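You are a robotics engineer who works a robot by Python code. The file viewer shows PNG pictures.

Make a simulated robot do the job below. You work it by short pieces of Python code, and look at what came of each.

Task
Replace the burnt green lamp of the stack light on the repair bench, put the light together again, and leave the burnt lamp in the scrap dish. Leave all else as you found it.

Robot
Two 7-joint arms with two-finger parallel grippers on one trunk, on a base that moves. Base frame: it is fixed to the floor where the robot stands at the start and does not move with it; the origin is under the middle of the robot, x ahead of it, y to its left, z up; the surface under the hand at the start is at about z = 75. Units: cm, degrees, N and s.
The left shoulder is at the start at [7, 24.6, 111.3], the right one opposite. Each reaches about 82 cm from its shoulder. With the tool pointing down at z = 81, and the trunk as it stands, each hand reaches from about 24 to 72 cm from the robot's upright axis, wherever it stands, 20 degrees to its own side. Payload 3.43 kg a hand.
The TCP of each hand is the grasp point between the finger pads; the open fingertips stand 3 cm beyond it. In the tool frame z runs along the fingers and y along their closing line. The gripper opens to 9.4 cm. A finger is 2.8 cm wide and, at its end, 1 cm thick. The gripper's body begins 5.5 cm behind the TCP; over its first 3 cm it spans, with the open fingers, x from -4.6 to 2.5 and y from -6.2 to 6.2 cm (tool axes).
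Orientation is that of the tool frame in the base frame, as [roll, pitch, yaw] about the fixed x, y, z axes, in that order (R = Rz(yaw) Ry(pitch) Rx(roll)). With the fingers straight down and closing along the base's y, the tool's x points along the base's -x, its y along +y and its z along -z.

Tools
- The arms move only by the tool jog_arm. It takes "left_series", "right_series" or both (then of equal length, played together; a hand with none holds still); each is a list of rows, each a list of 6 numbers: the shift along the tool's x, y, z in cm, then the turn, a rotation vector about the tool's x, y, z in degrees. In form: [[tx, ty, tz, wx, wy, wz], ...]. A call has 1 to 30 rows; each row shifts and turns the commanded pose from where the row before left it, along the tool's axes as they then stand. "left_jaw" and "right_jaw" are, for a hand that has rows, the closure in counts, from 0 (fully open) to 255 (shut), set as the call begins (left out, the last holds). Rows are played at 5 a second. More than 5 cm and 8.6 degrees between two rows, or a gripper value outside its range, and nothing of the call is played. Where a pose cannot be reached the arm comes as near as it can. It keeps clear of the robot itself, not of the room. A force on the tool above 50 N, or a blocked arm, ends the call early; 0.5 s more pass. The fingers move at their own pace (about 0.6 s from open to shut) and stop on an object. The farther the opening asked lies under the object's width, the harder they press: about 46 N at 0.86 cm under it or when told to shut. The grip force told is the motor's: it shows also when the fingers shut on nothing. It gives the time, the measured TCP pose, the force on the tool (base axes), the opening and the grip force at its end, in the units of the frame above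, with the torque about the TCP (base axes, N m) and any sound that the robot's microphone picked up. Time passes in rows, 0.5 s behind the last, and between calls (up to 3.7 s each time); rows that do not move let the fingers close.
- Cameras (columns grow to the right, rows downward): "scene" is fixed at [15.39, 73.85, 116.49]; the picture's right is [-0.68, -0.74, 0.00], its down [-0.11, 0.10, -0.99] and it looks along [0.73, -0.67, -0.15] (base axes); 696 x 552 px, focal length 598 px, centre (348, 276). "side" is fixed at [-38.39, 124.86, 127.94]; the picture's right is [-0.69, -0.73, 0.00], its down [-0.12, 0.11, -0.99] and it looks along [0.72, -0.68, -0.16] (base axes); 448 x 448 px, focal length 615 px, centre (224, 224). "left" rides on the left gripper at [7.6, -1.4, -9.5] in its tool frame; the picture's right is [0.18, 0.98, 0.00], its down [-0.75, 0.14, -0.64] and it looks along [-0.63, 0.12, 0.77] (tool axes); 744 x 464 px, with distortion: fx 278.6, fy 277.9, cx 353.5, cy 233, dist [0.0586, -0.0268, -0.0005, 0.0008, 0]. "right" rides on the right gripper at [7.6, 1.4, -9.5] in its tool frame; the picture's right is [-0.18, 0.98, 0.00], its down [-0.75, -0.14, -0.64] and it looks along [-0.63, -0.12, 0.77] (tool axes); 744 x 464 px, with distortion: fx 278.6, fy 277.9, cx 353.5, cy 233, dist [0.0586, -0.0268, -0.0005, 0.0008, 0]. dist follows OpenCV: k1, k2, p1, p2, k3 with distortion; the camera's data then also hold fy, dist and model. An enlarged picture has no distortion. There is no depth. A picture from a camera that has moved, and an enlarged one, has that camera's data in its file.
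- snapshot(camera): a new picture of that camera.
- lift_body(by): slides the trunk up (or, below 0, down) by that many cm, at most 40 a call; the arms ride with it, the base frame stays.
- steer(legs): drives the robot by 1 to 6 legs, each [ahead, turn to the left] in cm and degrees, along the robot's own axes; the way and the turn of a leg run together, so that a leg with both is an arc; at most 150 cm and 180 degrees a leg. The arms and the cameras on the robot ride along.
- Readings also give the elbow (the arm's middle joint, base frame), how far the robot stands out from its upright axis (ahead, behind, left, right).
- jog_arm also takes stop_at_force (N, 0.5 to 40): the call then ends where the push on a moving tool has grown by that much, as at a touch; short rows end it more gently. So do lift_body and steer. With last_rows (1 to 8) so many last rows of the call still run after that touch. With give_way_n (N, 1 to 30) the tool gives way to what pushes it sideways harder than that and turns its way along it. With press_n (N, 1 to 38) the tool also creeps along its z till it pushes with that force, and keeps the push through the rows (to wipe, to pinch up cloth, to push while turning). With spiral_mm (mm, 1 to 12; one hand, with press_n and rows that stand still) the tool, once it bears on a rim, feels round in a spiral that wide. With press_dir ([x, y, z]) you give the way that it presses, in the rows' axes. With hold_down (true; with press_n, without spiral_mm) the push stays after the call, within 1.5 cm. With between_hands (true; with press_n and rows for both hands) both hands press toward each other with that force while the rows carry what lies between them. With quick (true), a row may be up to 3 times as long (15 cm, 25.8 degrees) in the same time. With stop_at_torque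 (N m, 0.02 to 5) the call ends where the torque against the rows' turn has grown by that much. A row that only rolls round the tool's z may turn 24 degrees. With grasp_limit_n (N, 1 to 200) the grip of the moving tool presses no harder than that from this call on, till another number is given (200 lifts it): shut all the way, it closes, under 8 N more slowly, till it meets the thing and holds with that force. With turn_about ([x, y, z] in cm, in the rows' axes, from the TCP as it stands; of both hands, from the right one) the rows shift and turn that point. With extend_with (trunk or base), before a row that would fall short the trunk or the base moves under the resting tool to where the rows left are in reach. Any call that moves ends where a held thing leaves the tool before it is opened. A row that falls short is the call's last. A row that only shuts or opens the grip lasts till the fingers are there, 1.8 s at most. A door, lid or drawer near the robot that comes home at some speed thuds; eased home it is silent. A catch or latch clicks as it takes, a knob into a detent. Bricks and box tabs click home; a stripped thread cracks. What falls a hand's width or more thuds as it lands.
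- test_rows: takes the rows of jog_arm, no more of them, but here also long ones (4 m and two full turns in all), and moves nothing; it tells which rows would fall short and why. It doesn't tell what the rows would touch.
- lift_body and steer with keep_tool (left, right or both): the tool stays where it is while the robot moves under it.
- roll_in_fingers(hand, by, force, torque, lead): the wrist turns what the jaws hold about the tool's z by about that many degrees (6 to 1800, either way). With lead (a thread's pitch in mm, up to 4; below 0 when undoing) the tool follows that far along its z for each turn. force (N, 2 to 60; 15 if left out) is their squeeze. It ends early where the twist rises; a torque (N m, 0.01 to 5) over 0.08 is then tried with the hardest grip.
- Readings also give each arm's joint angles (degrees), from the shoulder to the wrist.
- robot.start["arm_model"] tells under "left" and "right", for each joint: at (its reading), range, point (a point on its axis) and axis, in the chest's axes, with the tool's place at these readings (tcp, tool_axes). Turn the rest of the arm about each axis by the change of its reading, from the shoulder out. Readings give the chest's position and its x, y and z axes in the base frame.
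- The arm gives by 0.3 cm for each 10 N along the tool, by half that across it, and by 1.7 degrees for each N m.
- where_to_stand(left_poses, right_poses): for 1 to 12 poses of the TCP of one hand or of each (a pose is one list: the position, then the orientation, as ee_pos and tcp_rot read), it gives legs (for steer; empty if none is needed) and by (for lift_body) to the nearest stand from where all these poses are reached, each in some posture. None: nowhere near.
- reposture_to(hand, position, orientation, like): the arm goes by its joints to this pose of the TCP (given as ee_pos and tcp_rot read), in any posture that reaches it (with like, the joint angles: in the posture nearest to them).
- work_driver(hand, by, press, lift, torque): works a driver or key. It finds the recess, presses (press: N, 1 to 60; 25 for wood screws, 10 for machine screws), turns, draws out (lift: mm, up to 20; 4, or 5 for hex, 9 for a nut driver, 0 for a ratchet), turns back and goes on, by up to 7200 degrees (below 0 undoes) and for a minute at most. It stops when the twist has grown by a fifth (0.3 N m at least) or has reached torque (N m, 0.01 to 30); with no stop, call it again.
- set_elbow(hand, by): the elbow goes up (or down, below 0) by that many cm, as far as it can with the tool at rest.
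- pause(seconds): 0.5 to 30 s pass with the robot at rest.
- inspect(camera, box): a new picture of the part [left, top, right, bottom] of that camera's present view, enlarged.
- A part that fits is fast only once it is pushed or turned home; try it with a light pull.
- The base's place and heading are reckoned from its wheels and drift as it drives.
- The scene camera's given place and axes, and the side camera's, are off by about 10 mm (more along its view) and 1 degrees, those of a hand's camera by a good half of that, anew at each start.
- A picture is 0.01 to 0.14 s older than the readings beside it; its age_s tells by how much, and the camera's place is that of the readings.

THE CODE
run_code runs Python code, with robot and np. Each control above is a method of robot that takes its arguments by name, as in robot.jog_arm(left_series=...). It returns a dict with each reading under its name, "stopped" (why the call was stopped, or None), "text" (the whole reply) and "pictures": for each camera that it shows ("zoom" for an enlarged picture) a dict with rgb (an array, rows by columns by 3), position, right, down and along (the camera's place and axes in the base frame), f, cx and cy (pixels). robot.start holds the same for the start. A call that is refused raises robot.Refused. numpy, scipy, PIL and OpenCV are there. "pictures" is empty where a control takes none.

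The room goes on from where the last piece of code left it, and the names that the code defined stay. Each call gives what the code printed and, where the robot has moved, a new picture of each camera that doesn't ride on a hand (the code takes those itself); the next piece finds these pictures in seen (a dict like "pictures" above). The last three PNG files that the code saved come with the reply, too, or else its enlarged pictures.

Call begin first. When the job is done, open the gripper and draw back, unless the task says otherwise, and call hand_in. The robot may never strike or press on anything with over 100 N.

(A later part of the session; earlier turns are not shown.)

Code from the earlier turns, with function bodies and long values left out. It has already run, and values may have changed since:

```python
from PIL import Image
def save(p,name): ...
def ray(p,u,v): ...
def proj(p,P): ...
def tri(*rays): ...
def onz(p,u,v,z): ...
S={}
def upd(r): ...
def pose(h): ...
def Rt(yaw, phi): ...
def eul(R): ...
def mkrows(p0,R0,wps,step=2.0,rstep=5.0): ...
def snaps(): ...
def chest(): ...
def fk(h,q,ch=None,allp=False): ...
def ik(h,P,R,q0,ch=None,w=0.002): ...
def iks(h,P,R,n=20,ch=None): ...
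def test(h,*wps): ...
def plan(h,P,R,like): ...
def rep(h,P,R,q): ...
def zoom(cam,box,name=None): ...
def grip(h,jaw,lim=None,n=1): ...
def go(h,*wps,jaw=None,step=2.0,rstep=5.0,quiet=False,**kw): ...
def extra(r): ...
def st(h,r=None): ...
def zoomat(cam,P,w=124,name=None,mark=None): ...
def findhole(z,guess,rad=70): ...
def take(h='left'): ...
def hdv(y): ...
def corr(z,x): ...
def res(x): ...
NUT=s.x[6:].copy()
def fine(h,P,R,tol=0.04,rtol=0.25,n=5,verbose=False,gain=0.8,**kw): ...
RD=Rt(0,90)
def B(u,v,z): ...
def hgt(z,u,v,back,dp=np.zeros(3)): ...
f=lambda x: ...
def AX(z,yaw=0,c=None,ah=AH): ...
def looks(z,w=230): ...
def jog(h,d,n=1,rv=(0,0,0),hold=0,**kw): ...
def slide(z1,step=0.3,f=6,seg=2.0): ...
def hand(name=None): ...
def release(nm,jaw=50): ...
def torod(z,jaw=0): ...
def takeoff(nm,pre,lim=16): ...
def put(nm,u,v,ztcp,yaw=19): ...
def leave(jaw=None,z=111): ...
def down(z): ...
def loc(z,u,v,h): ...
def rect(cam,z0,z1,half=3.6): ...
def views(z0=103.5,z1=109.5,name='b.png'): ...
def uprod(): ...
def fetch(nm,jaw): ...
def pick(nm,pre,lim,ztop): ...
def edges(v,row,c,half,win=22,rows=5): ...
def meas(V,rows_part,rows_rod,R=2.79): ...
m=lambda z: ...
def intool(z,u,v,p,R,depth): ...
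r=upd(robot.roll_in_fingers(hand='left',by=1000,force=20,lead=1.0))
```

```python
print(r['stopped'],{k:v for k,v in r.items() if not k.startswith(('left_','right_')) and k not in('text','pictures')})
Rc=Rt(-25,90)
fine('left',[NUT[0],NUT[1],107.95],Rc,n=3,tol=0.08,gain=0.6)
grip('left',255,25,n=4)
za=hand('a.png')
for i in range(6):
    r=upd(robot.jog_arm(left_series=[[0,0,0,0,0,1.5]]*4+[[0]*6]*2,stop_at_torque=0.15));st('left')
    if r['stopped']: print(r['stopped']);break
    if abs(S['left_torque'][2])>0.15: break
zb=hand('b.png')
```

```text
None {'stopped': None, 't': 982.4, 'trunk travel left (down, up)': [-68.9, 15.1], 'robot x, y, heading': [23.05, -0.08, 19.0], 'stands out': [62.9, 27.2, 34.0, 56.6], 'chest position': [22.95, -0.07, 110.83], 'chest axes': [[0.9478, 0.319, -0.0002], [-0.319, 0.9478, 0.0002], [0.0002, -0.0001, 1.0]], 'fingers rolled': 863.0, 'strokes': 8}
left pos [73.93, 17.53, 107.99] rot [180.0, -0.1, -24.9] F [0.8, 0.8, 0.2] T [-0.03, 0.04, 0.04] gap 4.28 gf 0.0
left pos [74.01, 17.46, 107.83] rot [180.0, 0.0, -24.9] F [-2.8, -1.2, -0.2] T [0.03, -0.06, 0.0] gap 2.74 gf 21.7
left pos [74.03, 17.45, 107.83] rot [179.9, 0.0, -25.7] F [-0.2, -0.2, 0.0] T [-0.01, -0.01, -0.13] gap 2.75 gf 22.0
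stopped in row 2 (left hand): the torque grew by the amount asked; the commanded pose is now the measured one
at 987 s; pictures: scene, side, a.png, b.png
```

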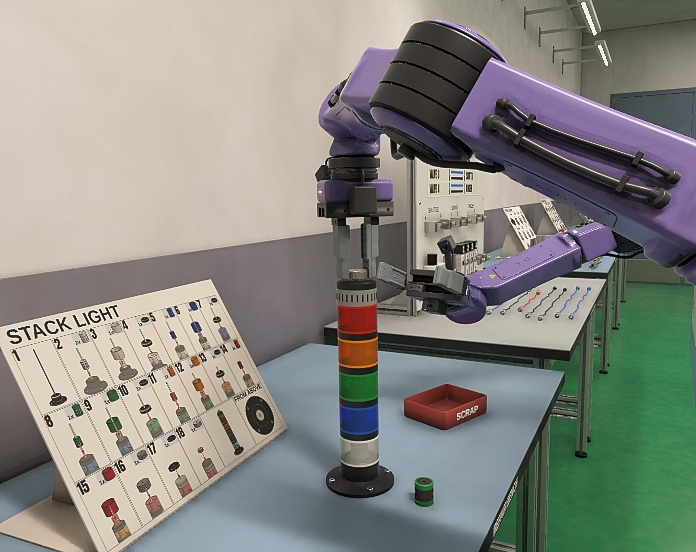

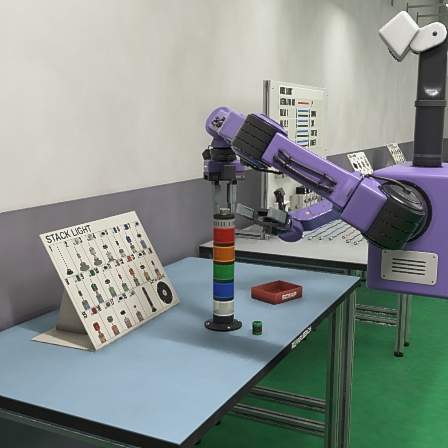

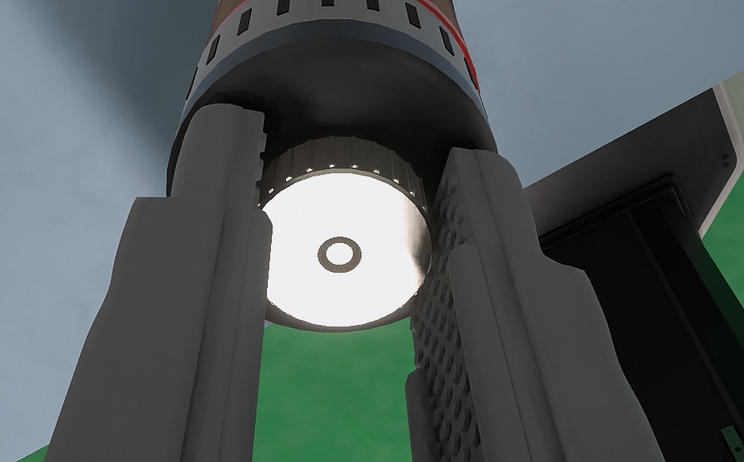

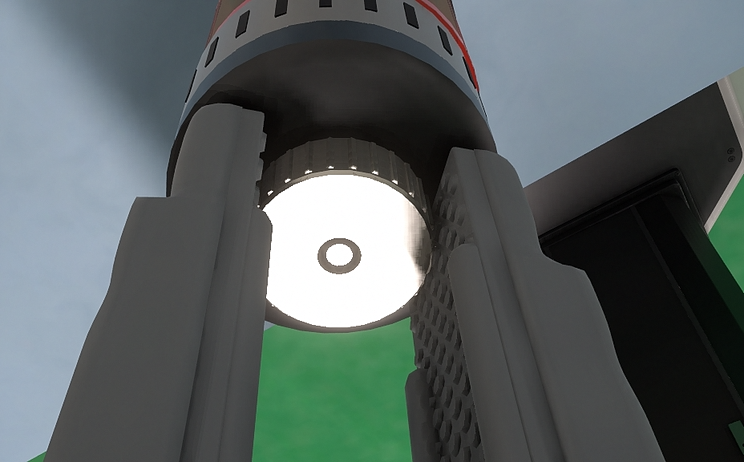

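```python
grip('left',100,n=2)
jog('left',[0,0,5],n=8,stop_at_force=5)
go('left',(B(-2,20,116),Rt(0,90)),(B(-8,30,116),Rt(10,90)),step=3,jaw=0)
zs=zoom('scene',[270,260,450,400],'b.png')
zr=zoomat('right',[NUT[0],NUT[1],100],200,'c.png')
P,R=[74,-5,96],Rt(50,45)
q=plan('right',P,R,[100,70,50,120,10,45,60])
```

```text
left pos [74.06, 17.44, 107.81] rot [-180.0, 0.0, -25.1] F [-0.6, -0.6, -0.8] T [0.0, 0.0, 0.02] gap 5.73 gf 0.1
left pos [74.16, 17.51, 112.78] rot [179.9, 0.0, -25.1] F [0.0, 0.3, 0.1] T [0.01, -0.03, -0.02] gap 5.73 gf 0.1
left pos [56.43, 43.17, 116.19] rot [179.9, 0.2, 9.6] F [0.1, 1.1, 0.9] T [0.0, 0.05, 0.0] gap 9.41 gf 0.2
q [115.  83.  61. 137.  53.  52.  19.] err 0.002
  tcp [ 77.   1. 103.] wrist [ 80. -17.  96.] elbow [ 60. -40. 110.]
  tcp [ 79.   2. 103.] wrist [ 78. -16.  99.] elbow [ 59. -41. 111.]
  tcp [ 81.   2. 103.] wrist [ 76. -16. 101.] elbow [ 58. -42. 111.]
  tcp [ 81.   2. 102.] wrist [ 74. -16. 104.] elbow [ 56. -43. 112.]
  tcp [ 80.   0. 100.] wrist [ 71. -16. 106.] elbow [ 55. -44. 112.]
  tcp [78. -2. 98.] wrist [ 68. -15. 108.] elbow [ 54. -45. 112.]
  tcp [74. -5. 96.] wrist [ 65. -15. 109.] elbow [ 52. -46. 112.]
at 994 s; pictures: scene, side, b.png, c.png
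```

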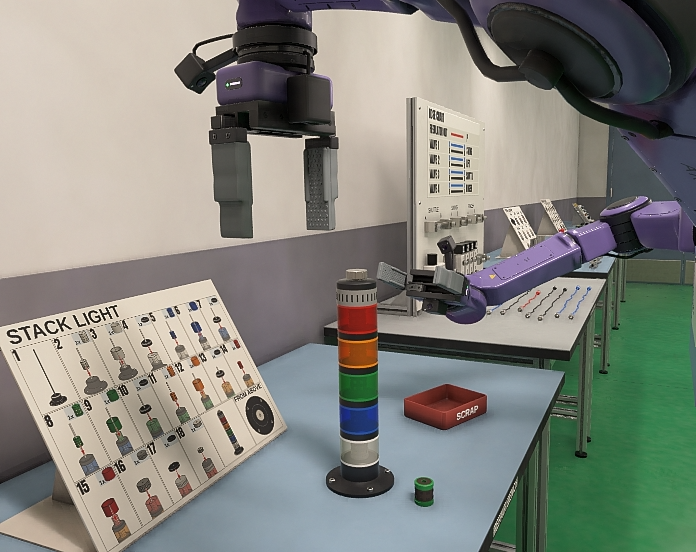

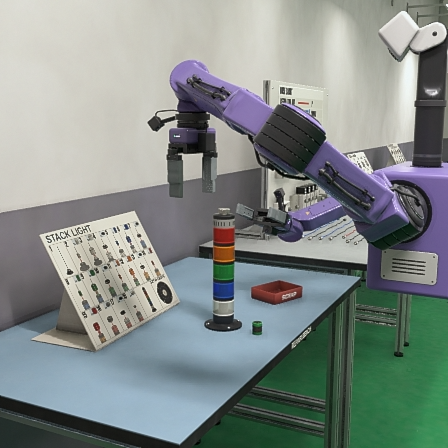

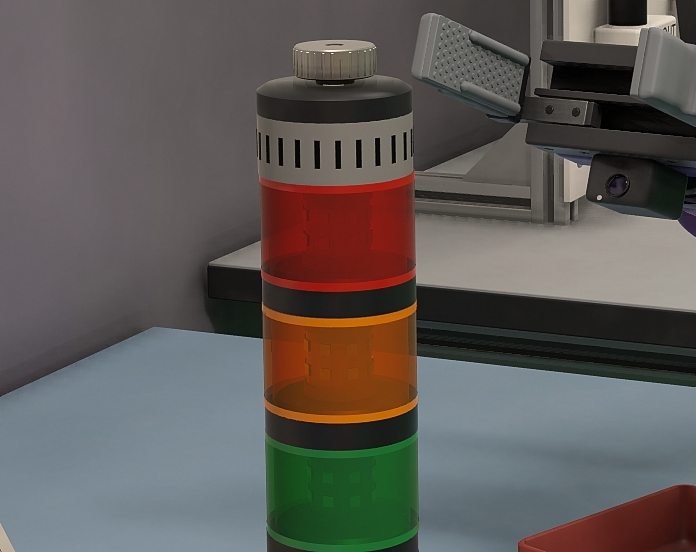

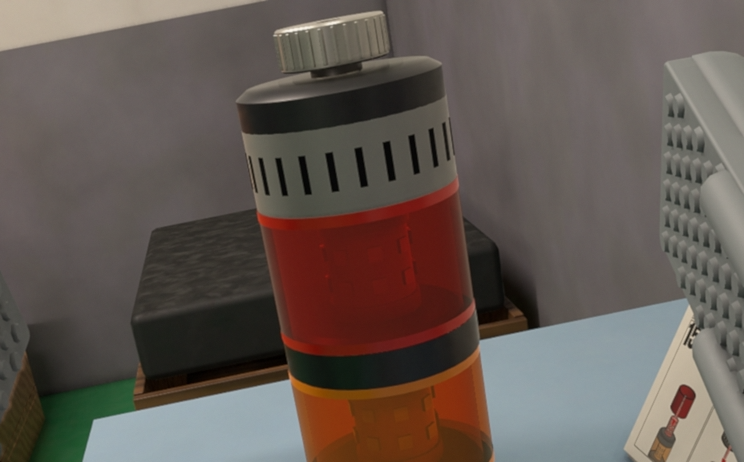

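```python
P,R=[77,-4,93],Rt(45,55)
q=plan('right',P,R,[100,70,60,125,40,55,30])
rep('right',P,R,q)
Rg=Rt(45,60);cB=np.array([63.62,15.64,78.1])
wps=[([68,4,88],Rg),(AX(85,45,cB,1.0),Rg)]
test('right',*wps,(AX(79.3,45,cB,1.0),Rg))
r=go('right',*wps,step=2,jaw=110);print(S['right_joint angles'])
zr=zoom('right',[230,100,500,300],'a.png')
print(proj(zr,cB))
```

```text
q [108.  71.  67. 127.  54.  61.  21.] err 0.001
  tcp [ 77.   1. 103.] wrist [ 80. -17.  96.] elbow [ 60. -40. 110.]
  tcp [ 80.   3. 103.] wrist [ 79. -15.  99.] elbow [ 59. -40. 110.]
  tcp [ 82.   4. 102.] wrist [ 77. -14. 101.] elbow [ 59. -41. 111.]
  tcp [83.  4. 99.] wrist [ 76. -14. 103.] elbow [ 59. -41. 112.]
  tcp [82.  2. 97.] wrist [ 74. -13. 105.] elbow [ 58. -42. 112.]
  tcp [80. -1. 95.] wrist [ 72. -12. 107.] elbow [ 58. -42. 113.]
  tcp [77. -4. 93.] wrist [ 69. -12. 109.] elbow [ 57. -43. 113.]
right pos [76.95, -4.05, 92.96] rot [-179.8, -35.1, 44.9] F [-0.4, 0.0, 0.7] T [-0.02, 0.02, 0.03] gap 9.37 gf 0.1
[110.5, 70.8, 64.1, 127.1, 55.0, 59.5, 21.1]
every row is in reach
right pos [62.95, 15.12, 85.04] rot [179.9, -29.9, 45.1] F [0.6, -0.4, -0.4] T [-0.05, -0.01, 0.01] gap 5.48 gf 0.1
[96.8, 24.9, 68.5, 120.7, 33.4, 74.5, 60.8]
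[[362.96 226.87]]
at 1001 s; pictures: scene, side, a.png
```

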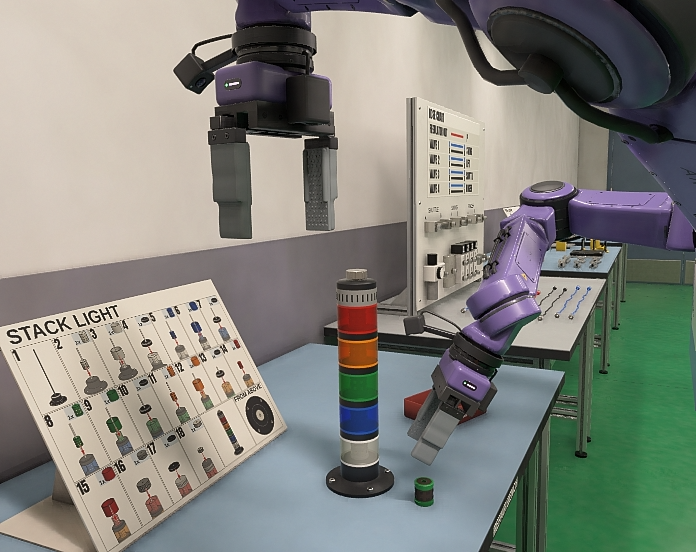

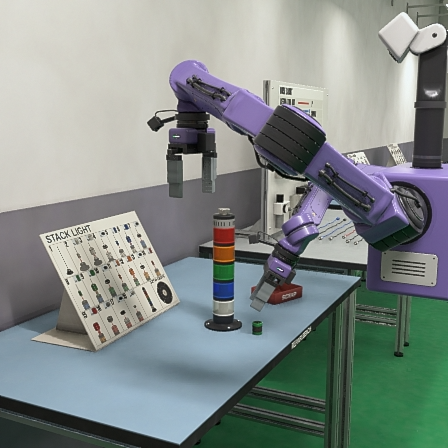

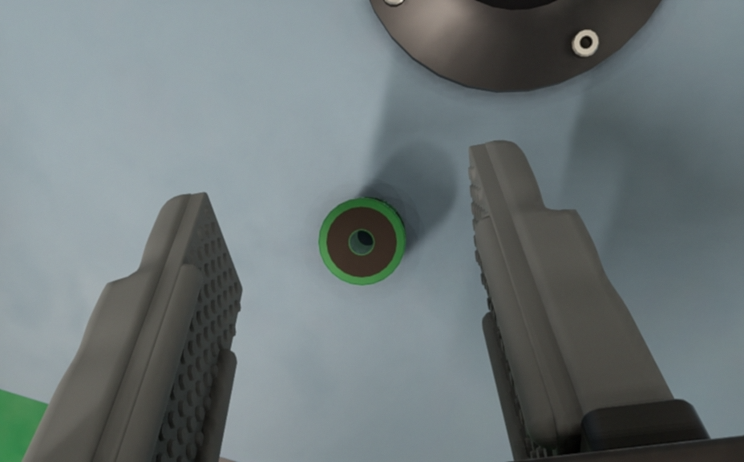

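```python
r=go('right',(AX(79.1,45,cB,1.0)+0.08*hdv(135),Rg),step=0.5,stop_at_force=4)
assert not r['stopped']
grip('right',165,n=1);grip('right',255,20,n=5)
z0=zoom('right',[230,100,500,300])
jog('right',[0,0,2],n=6,stop_at_force=6)
z1=zoom('right',[230,100,500,300])
Image.fromarray(np.hstack([z0['rgb'][:,150:600],z1['rgb'][:,150:600]])).save('a.png')
Rd=Rt(25,60)
r=go('right',([63,13.5,87],Rg),([70,0,88],Rg),([81.5,-11.8,87],Rd),step=2);print(S['right_joint angles'])
rr=robot.snapshot(camera='right')['pictures']['right'];save(rr,'b.png')
zs=zoom('scene',[385,330,525,440],'c.png')
```

```text
right pos [62.94, 14.82, 79.14] rot [179.9, -29.8, 45.1] F [-0.1, 1.0, 0.3] T [-0.01, 0.02, -0.04] gap 5.32 gf 0.0
right pos [62.94, 14.85, 79.16] rot [179.8, -29.8, 45.1] F [-0.6, -0.5, -0.3] T [0.0, 0.0, 0.0] gap 3.48 gf 0.1
right pos [62.9, 14.82, 79.16] rot [179.8, -29.8, 45.1] F [-0.3, 0.2, 1.8] T [-0.02, 0.03, 0.01] gap 2.34 gf 17.7
right pos [62.79, 14.73, 81.02] rot [179.8, -29.8, 45.1] F [-0.2, 0.7, 0.1] T [-0.03, -0.02, 0.02] gap 2.34 gf 16.9
right pos [81.66, -11.79, 87.0] rot [-179.9, -30.2, 24.8] F [0.3, -0.7, -0.1] T [-0.01, 0.02, 0.03] gap 2.34 gf 17.6
[107.9, 73.0, 56.8, 119.4, 46.6, 60.5, 34.3]
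at 1014 s; pictures: scene, side, a.png, b.png, c.png
```

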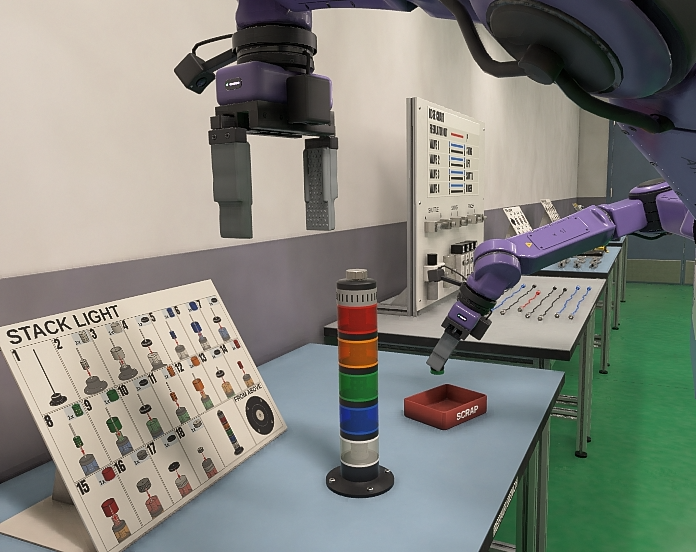

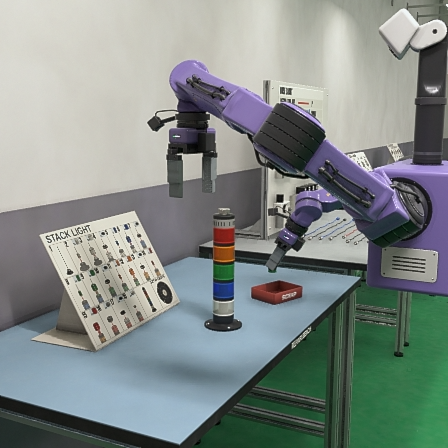

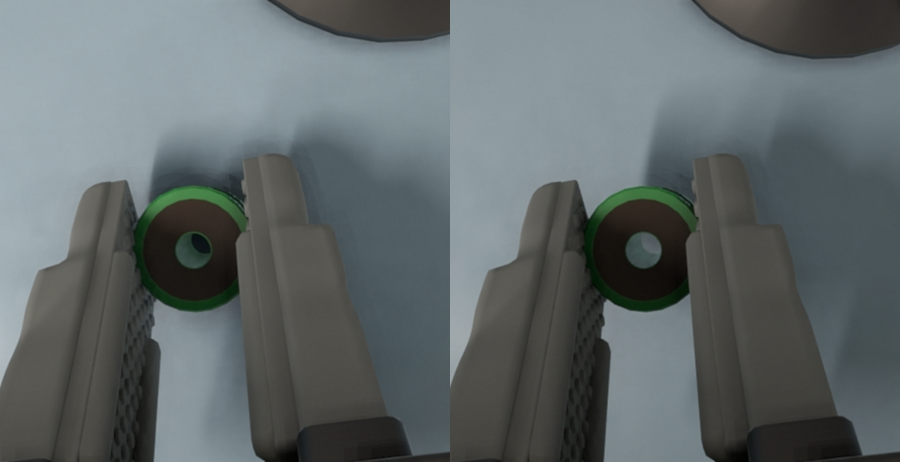

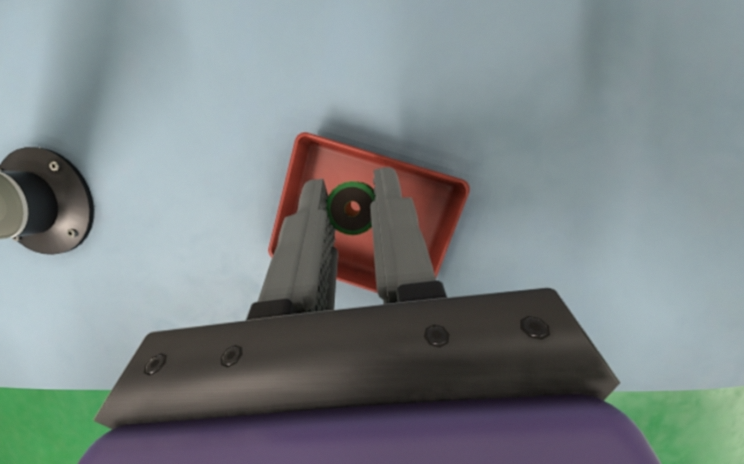

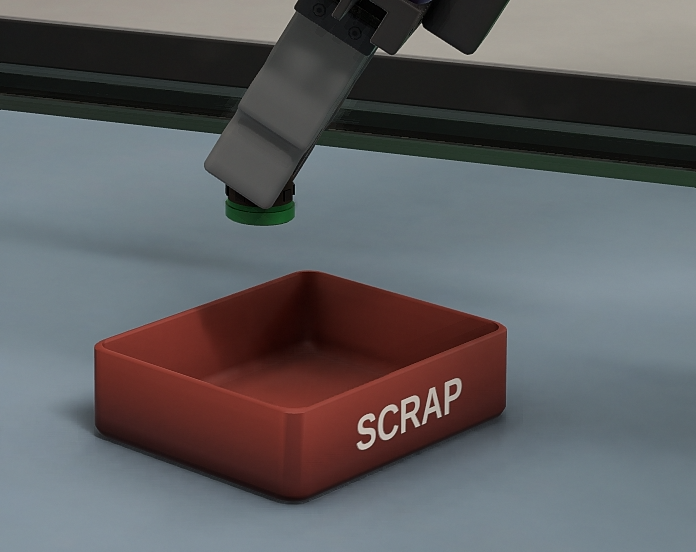

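```python
cs=np.array([onz(rr,u,v,78.1) for u,v in [(298,130),(471,182),(268,254)]]);print(cs)
cD=(cs[1]+cs[2])/2;print(cD,np.linalg.norm(cs[0]-cs[1]),np.linalg.norm(cs[0]-cs[2]))
fw=(cs[0]-cs[2]);yawD=np.degrees(np.arctan2(fw[1],fw[0]));print(yawD)
Rd=Rt(yawD,60);tgt=cD+0.7*hdv(yawD)
go('right',(AX(85,yawD,tgt,1.0),Rd),step=1)
r=go('right',(AX(80.5,yawD,tgt,1.0),Rd),step=0.4,stop_at_force=3)
if not r['stopped']: r=jog('right',[0,0,-1.9],n=19,stop_at_force=3)
rr=robot.snapshot(camera='right')['pictures']['right'];save(rr,'b.png')
zs=zoom('scene',[385,330,525,440],'c.png')
```

```text
[[ 85.9   -5.57  78.1 ]
 [ 85.6  -18.56  78.1 ]
 [ 76.08  -5.36  78.1 ]]
[ 80.84 -11.96  78.1 ] 12.993463741435535 9.822245160858088
-1.2250794342963365
right pos [80.44, -11.92, 85.03] rot [-179.9, -29.8, -1.0] F [-0.4, -0.2, -0.1] T [-0.01, 0.0, 0.0] gap 2.34 gf 17.5
right pos [80.33, -11.85, 80.4] rot [179.6, -30.3, -1.2] F [-0.4, 0.2, -0.8] T [0.02, -0.01, -0.01] gap 2.34 gf 17.4
  >> stopped in row 13 (right hand): the force on the tool changed by as much as was asked; the commanded pose now lies on the row's line, as far along as the tool got
right pos [80.36, -12.04, 79.54] rot [179.7, -30.3, -1.2] F [0.6, 0.0, 0.6] T [-0.01, 0.03, 0.04] gap 2.34 gf 17.1
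at 1021 s; pictures: scene, side, b.png, c.png
```

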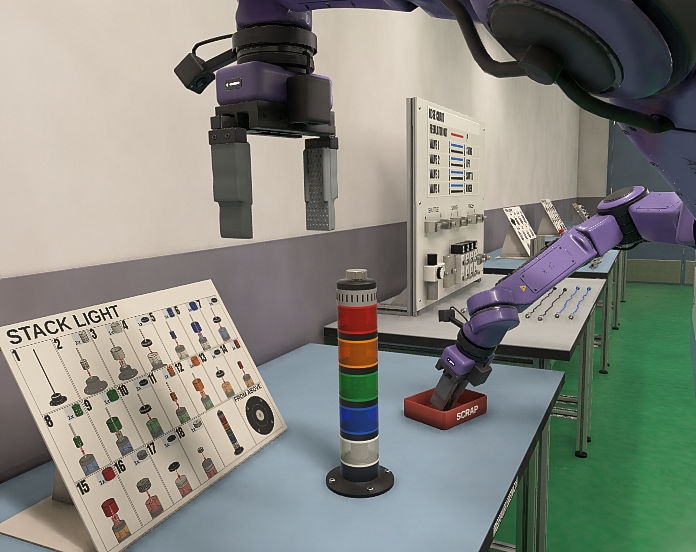

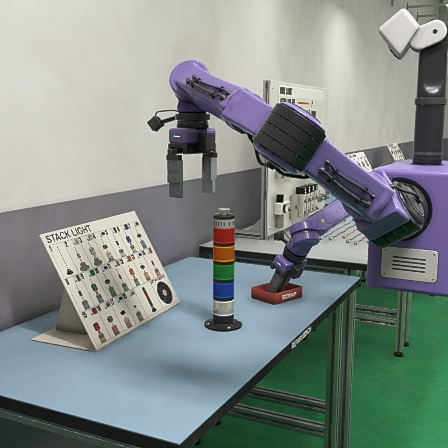

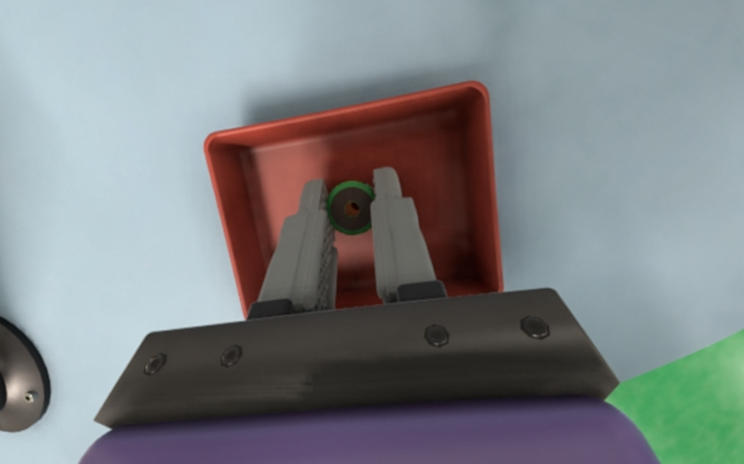

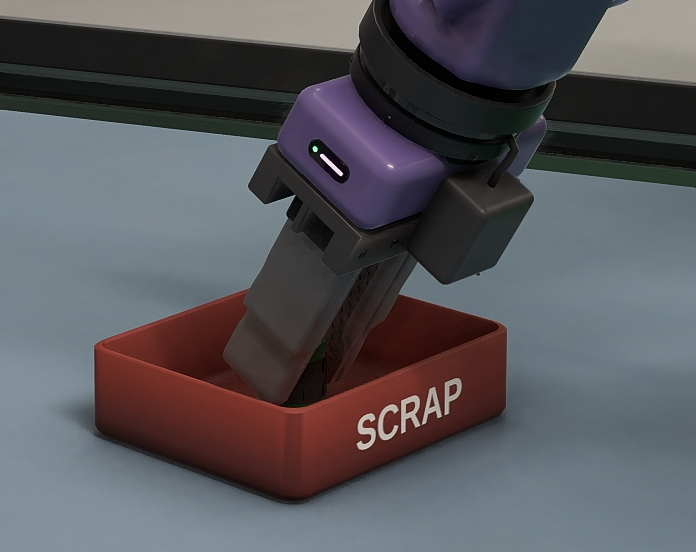

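```python
grip('right',140,n=2)
jog('right',[0,0,8],n=10,stop_at_force=5)
go('right',([81,-15,108],Rt(10,80)),step=2,jaw=0)
upd(robot.pause(seconds=3))
rr=robot.snapshot(camera='right')['pictures']['right'];save(rr,'a.png')
zs=zoom('scene',[270,260,450,400],'b.png')
zs=zoom('scene',[300,360,500,515],'c.png')
st('left');st('right')
```

```text
right pos [80.36, -12.03, 79.53] rot [179.7, -30.3, -1.2] F [0.0, 0.0, 0.3] T [0.02, 0.01, 0.02] gap 4.22 gf 0.1
right pos [80.72, -11.93, 87.54] rot [179.8, -30.2, -1.2] F [-1.1, 0.3, 0.5] T [-0.01, 0.0, -0.05] gap 4.22 gf 0.1
right pos [80.78, -14.93, 107.9] rot [-180.0, -10.0, 9.8] F [0.7, -0.5, -0.5] T [0.01, 0.0, -0.03] gap 9.36 gf 0.0
left pos [56.46, 43.12, 116.23] rot [179.9, 0.2, 9.6] F [0.0, -0.5, -0.2] T [-0.01, -0.01, 0.02] gap 9.41 gf 0.0
right pos [80.81, -14.94, 107.87] rot [-179.8, -10.1, 9.7] F [-0.7, -0.6, 0.3] T [0.0, -0.02, -0.02] gap 9.36 gf 0.1
at 1032 s; pictures: scene, side, a.png, b.png, c.png
```

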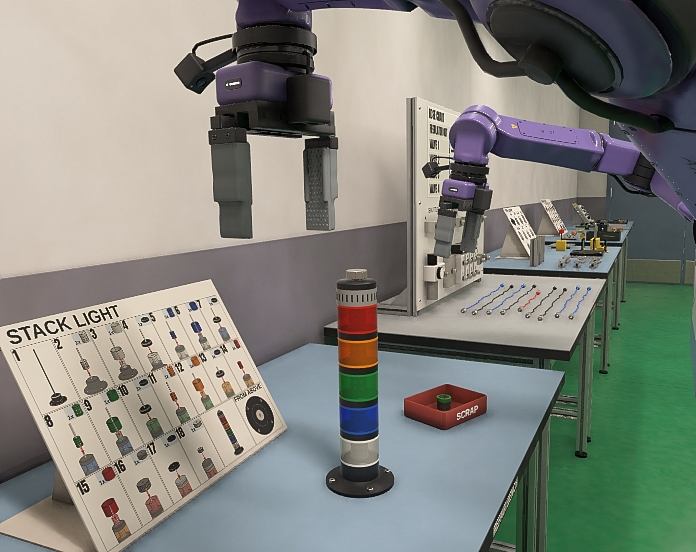

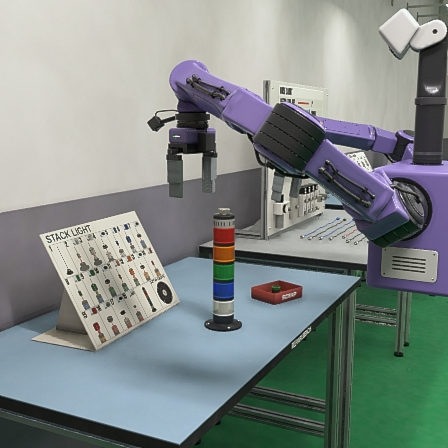

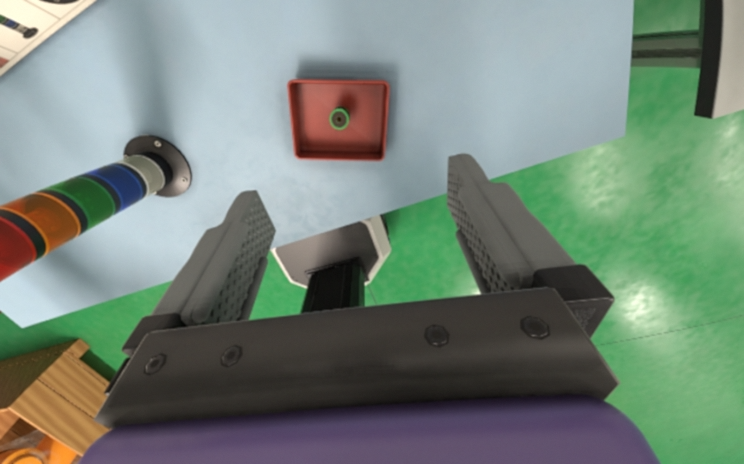

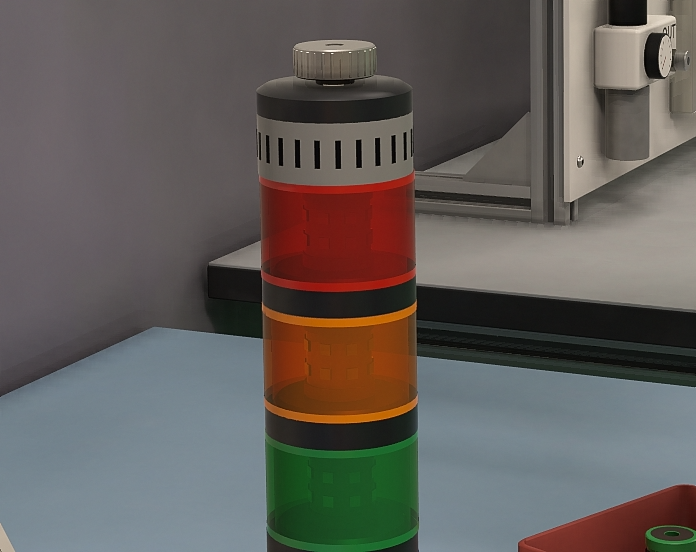

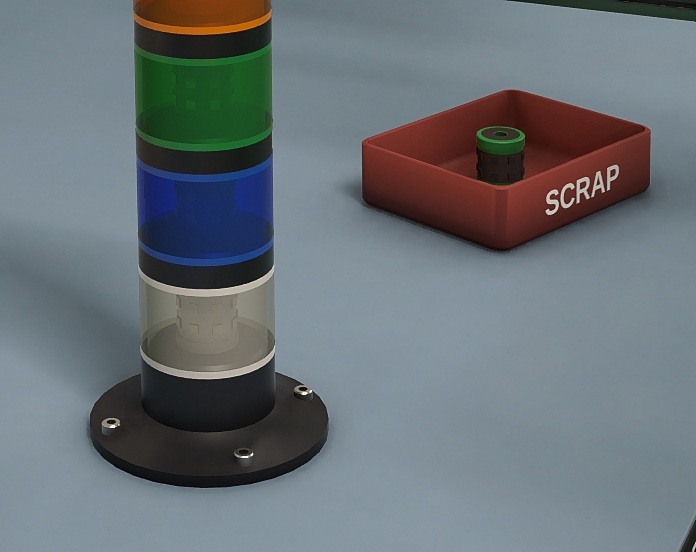

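Request:
hand_in()

```text
Handed in.
```

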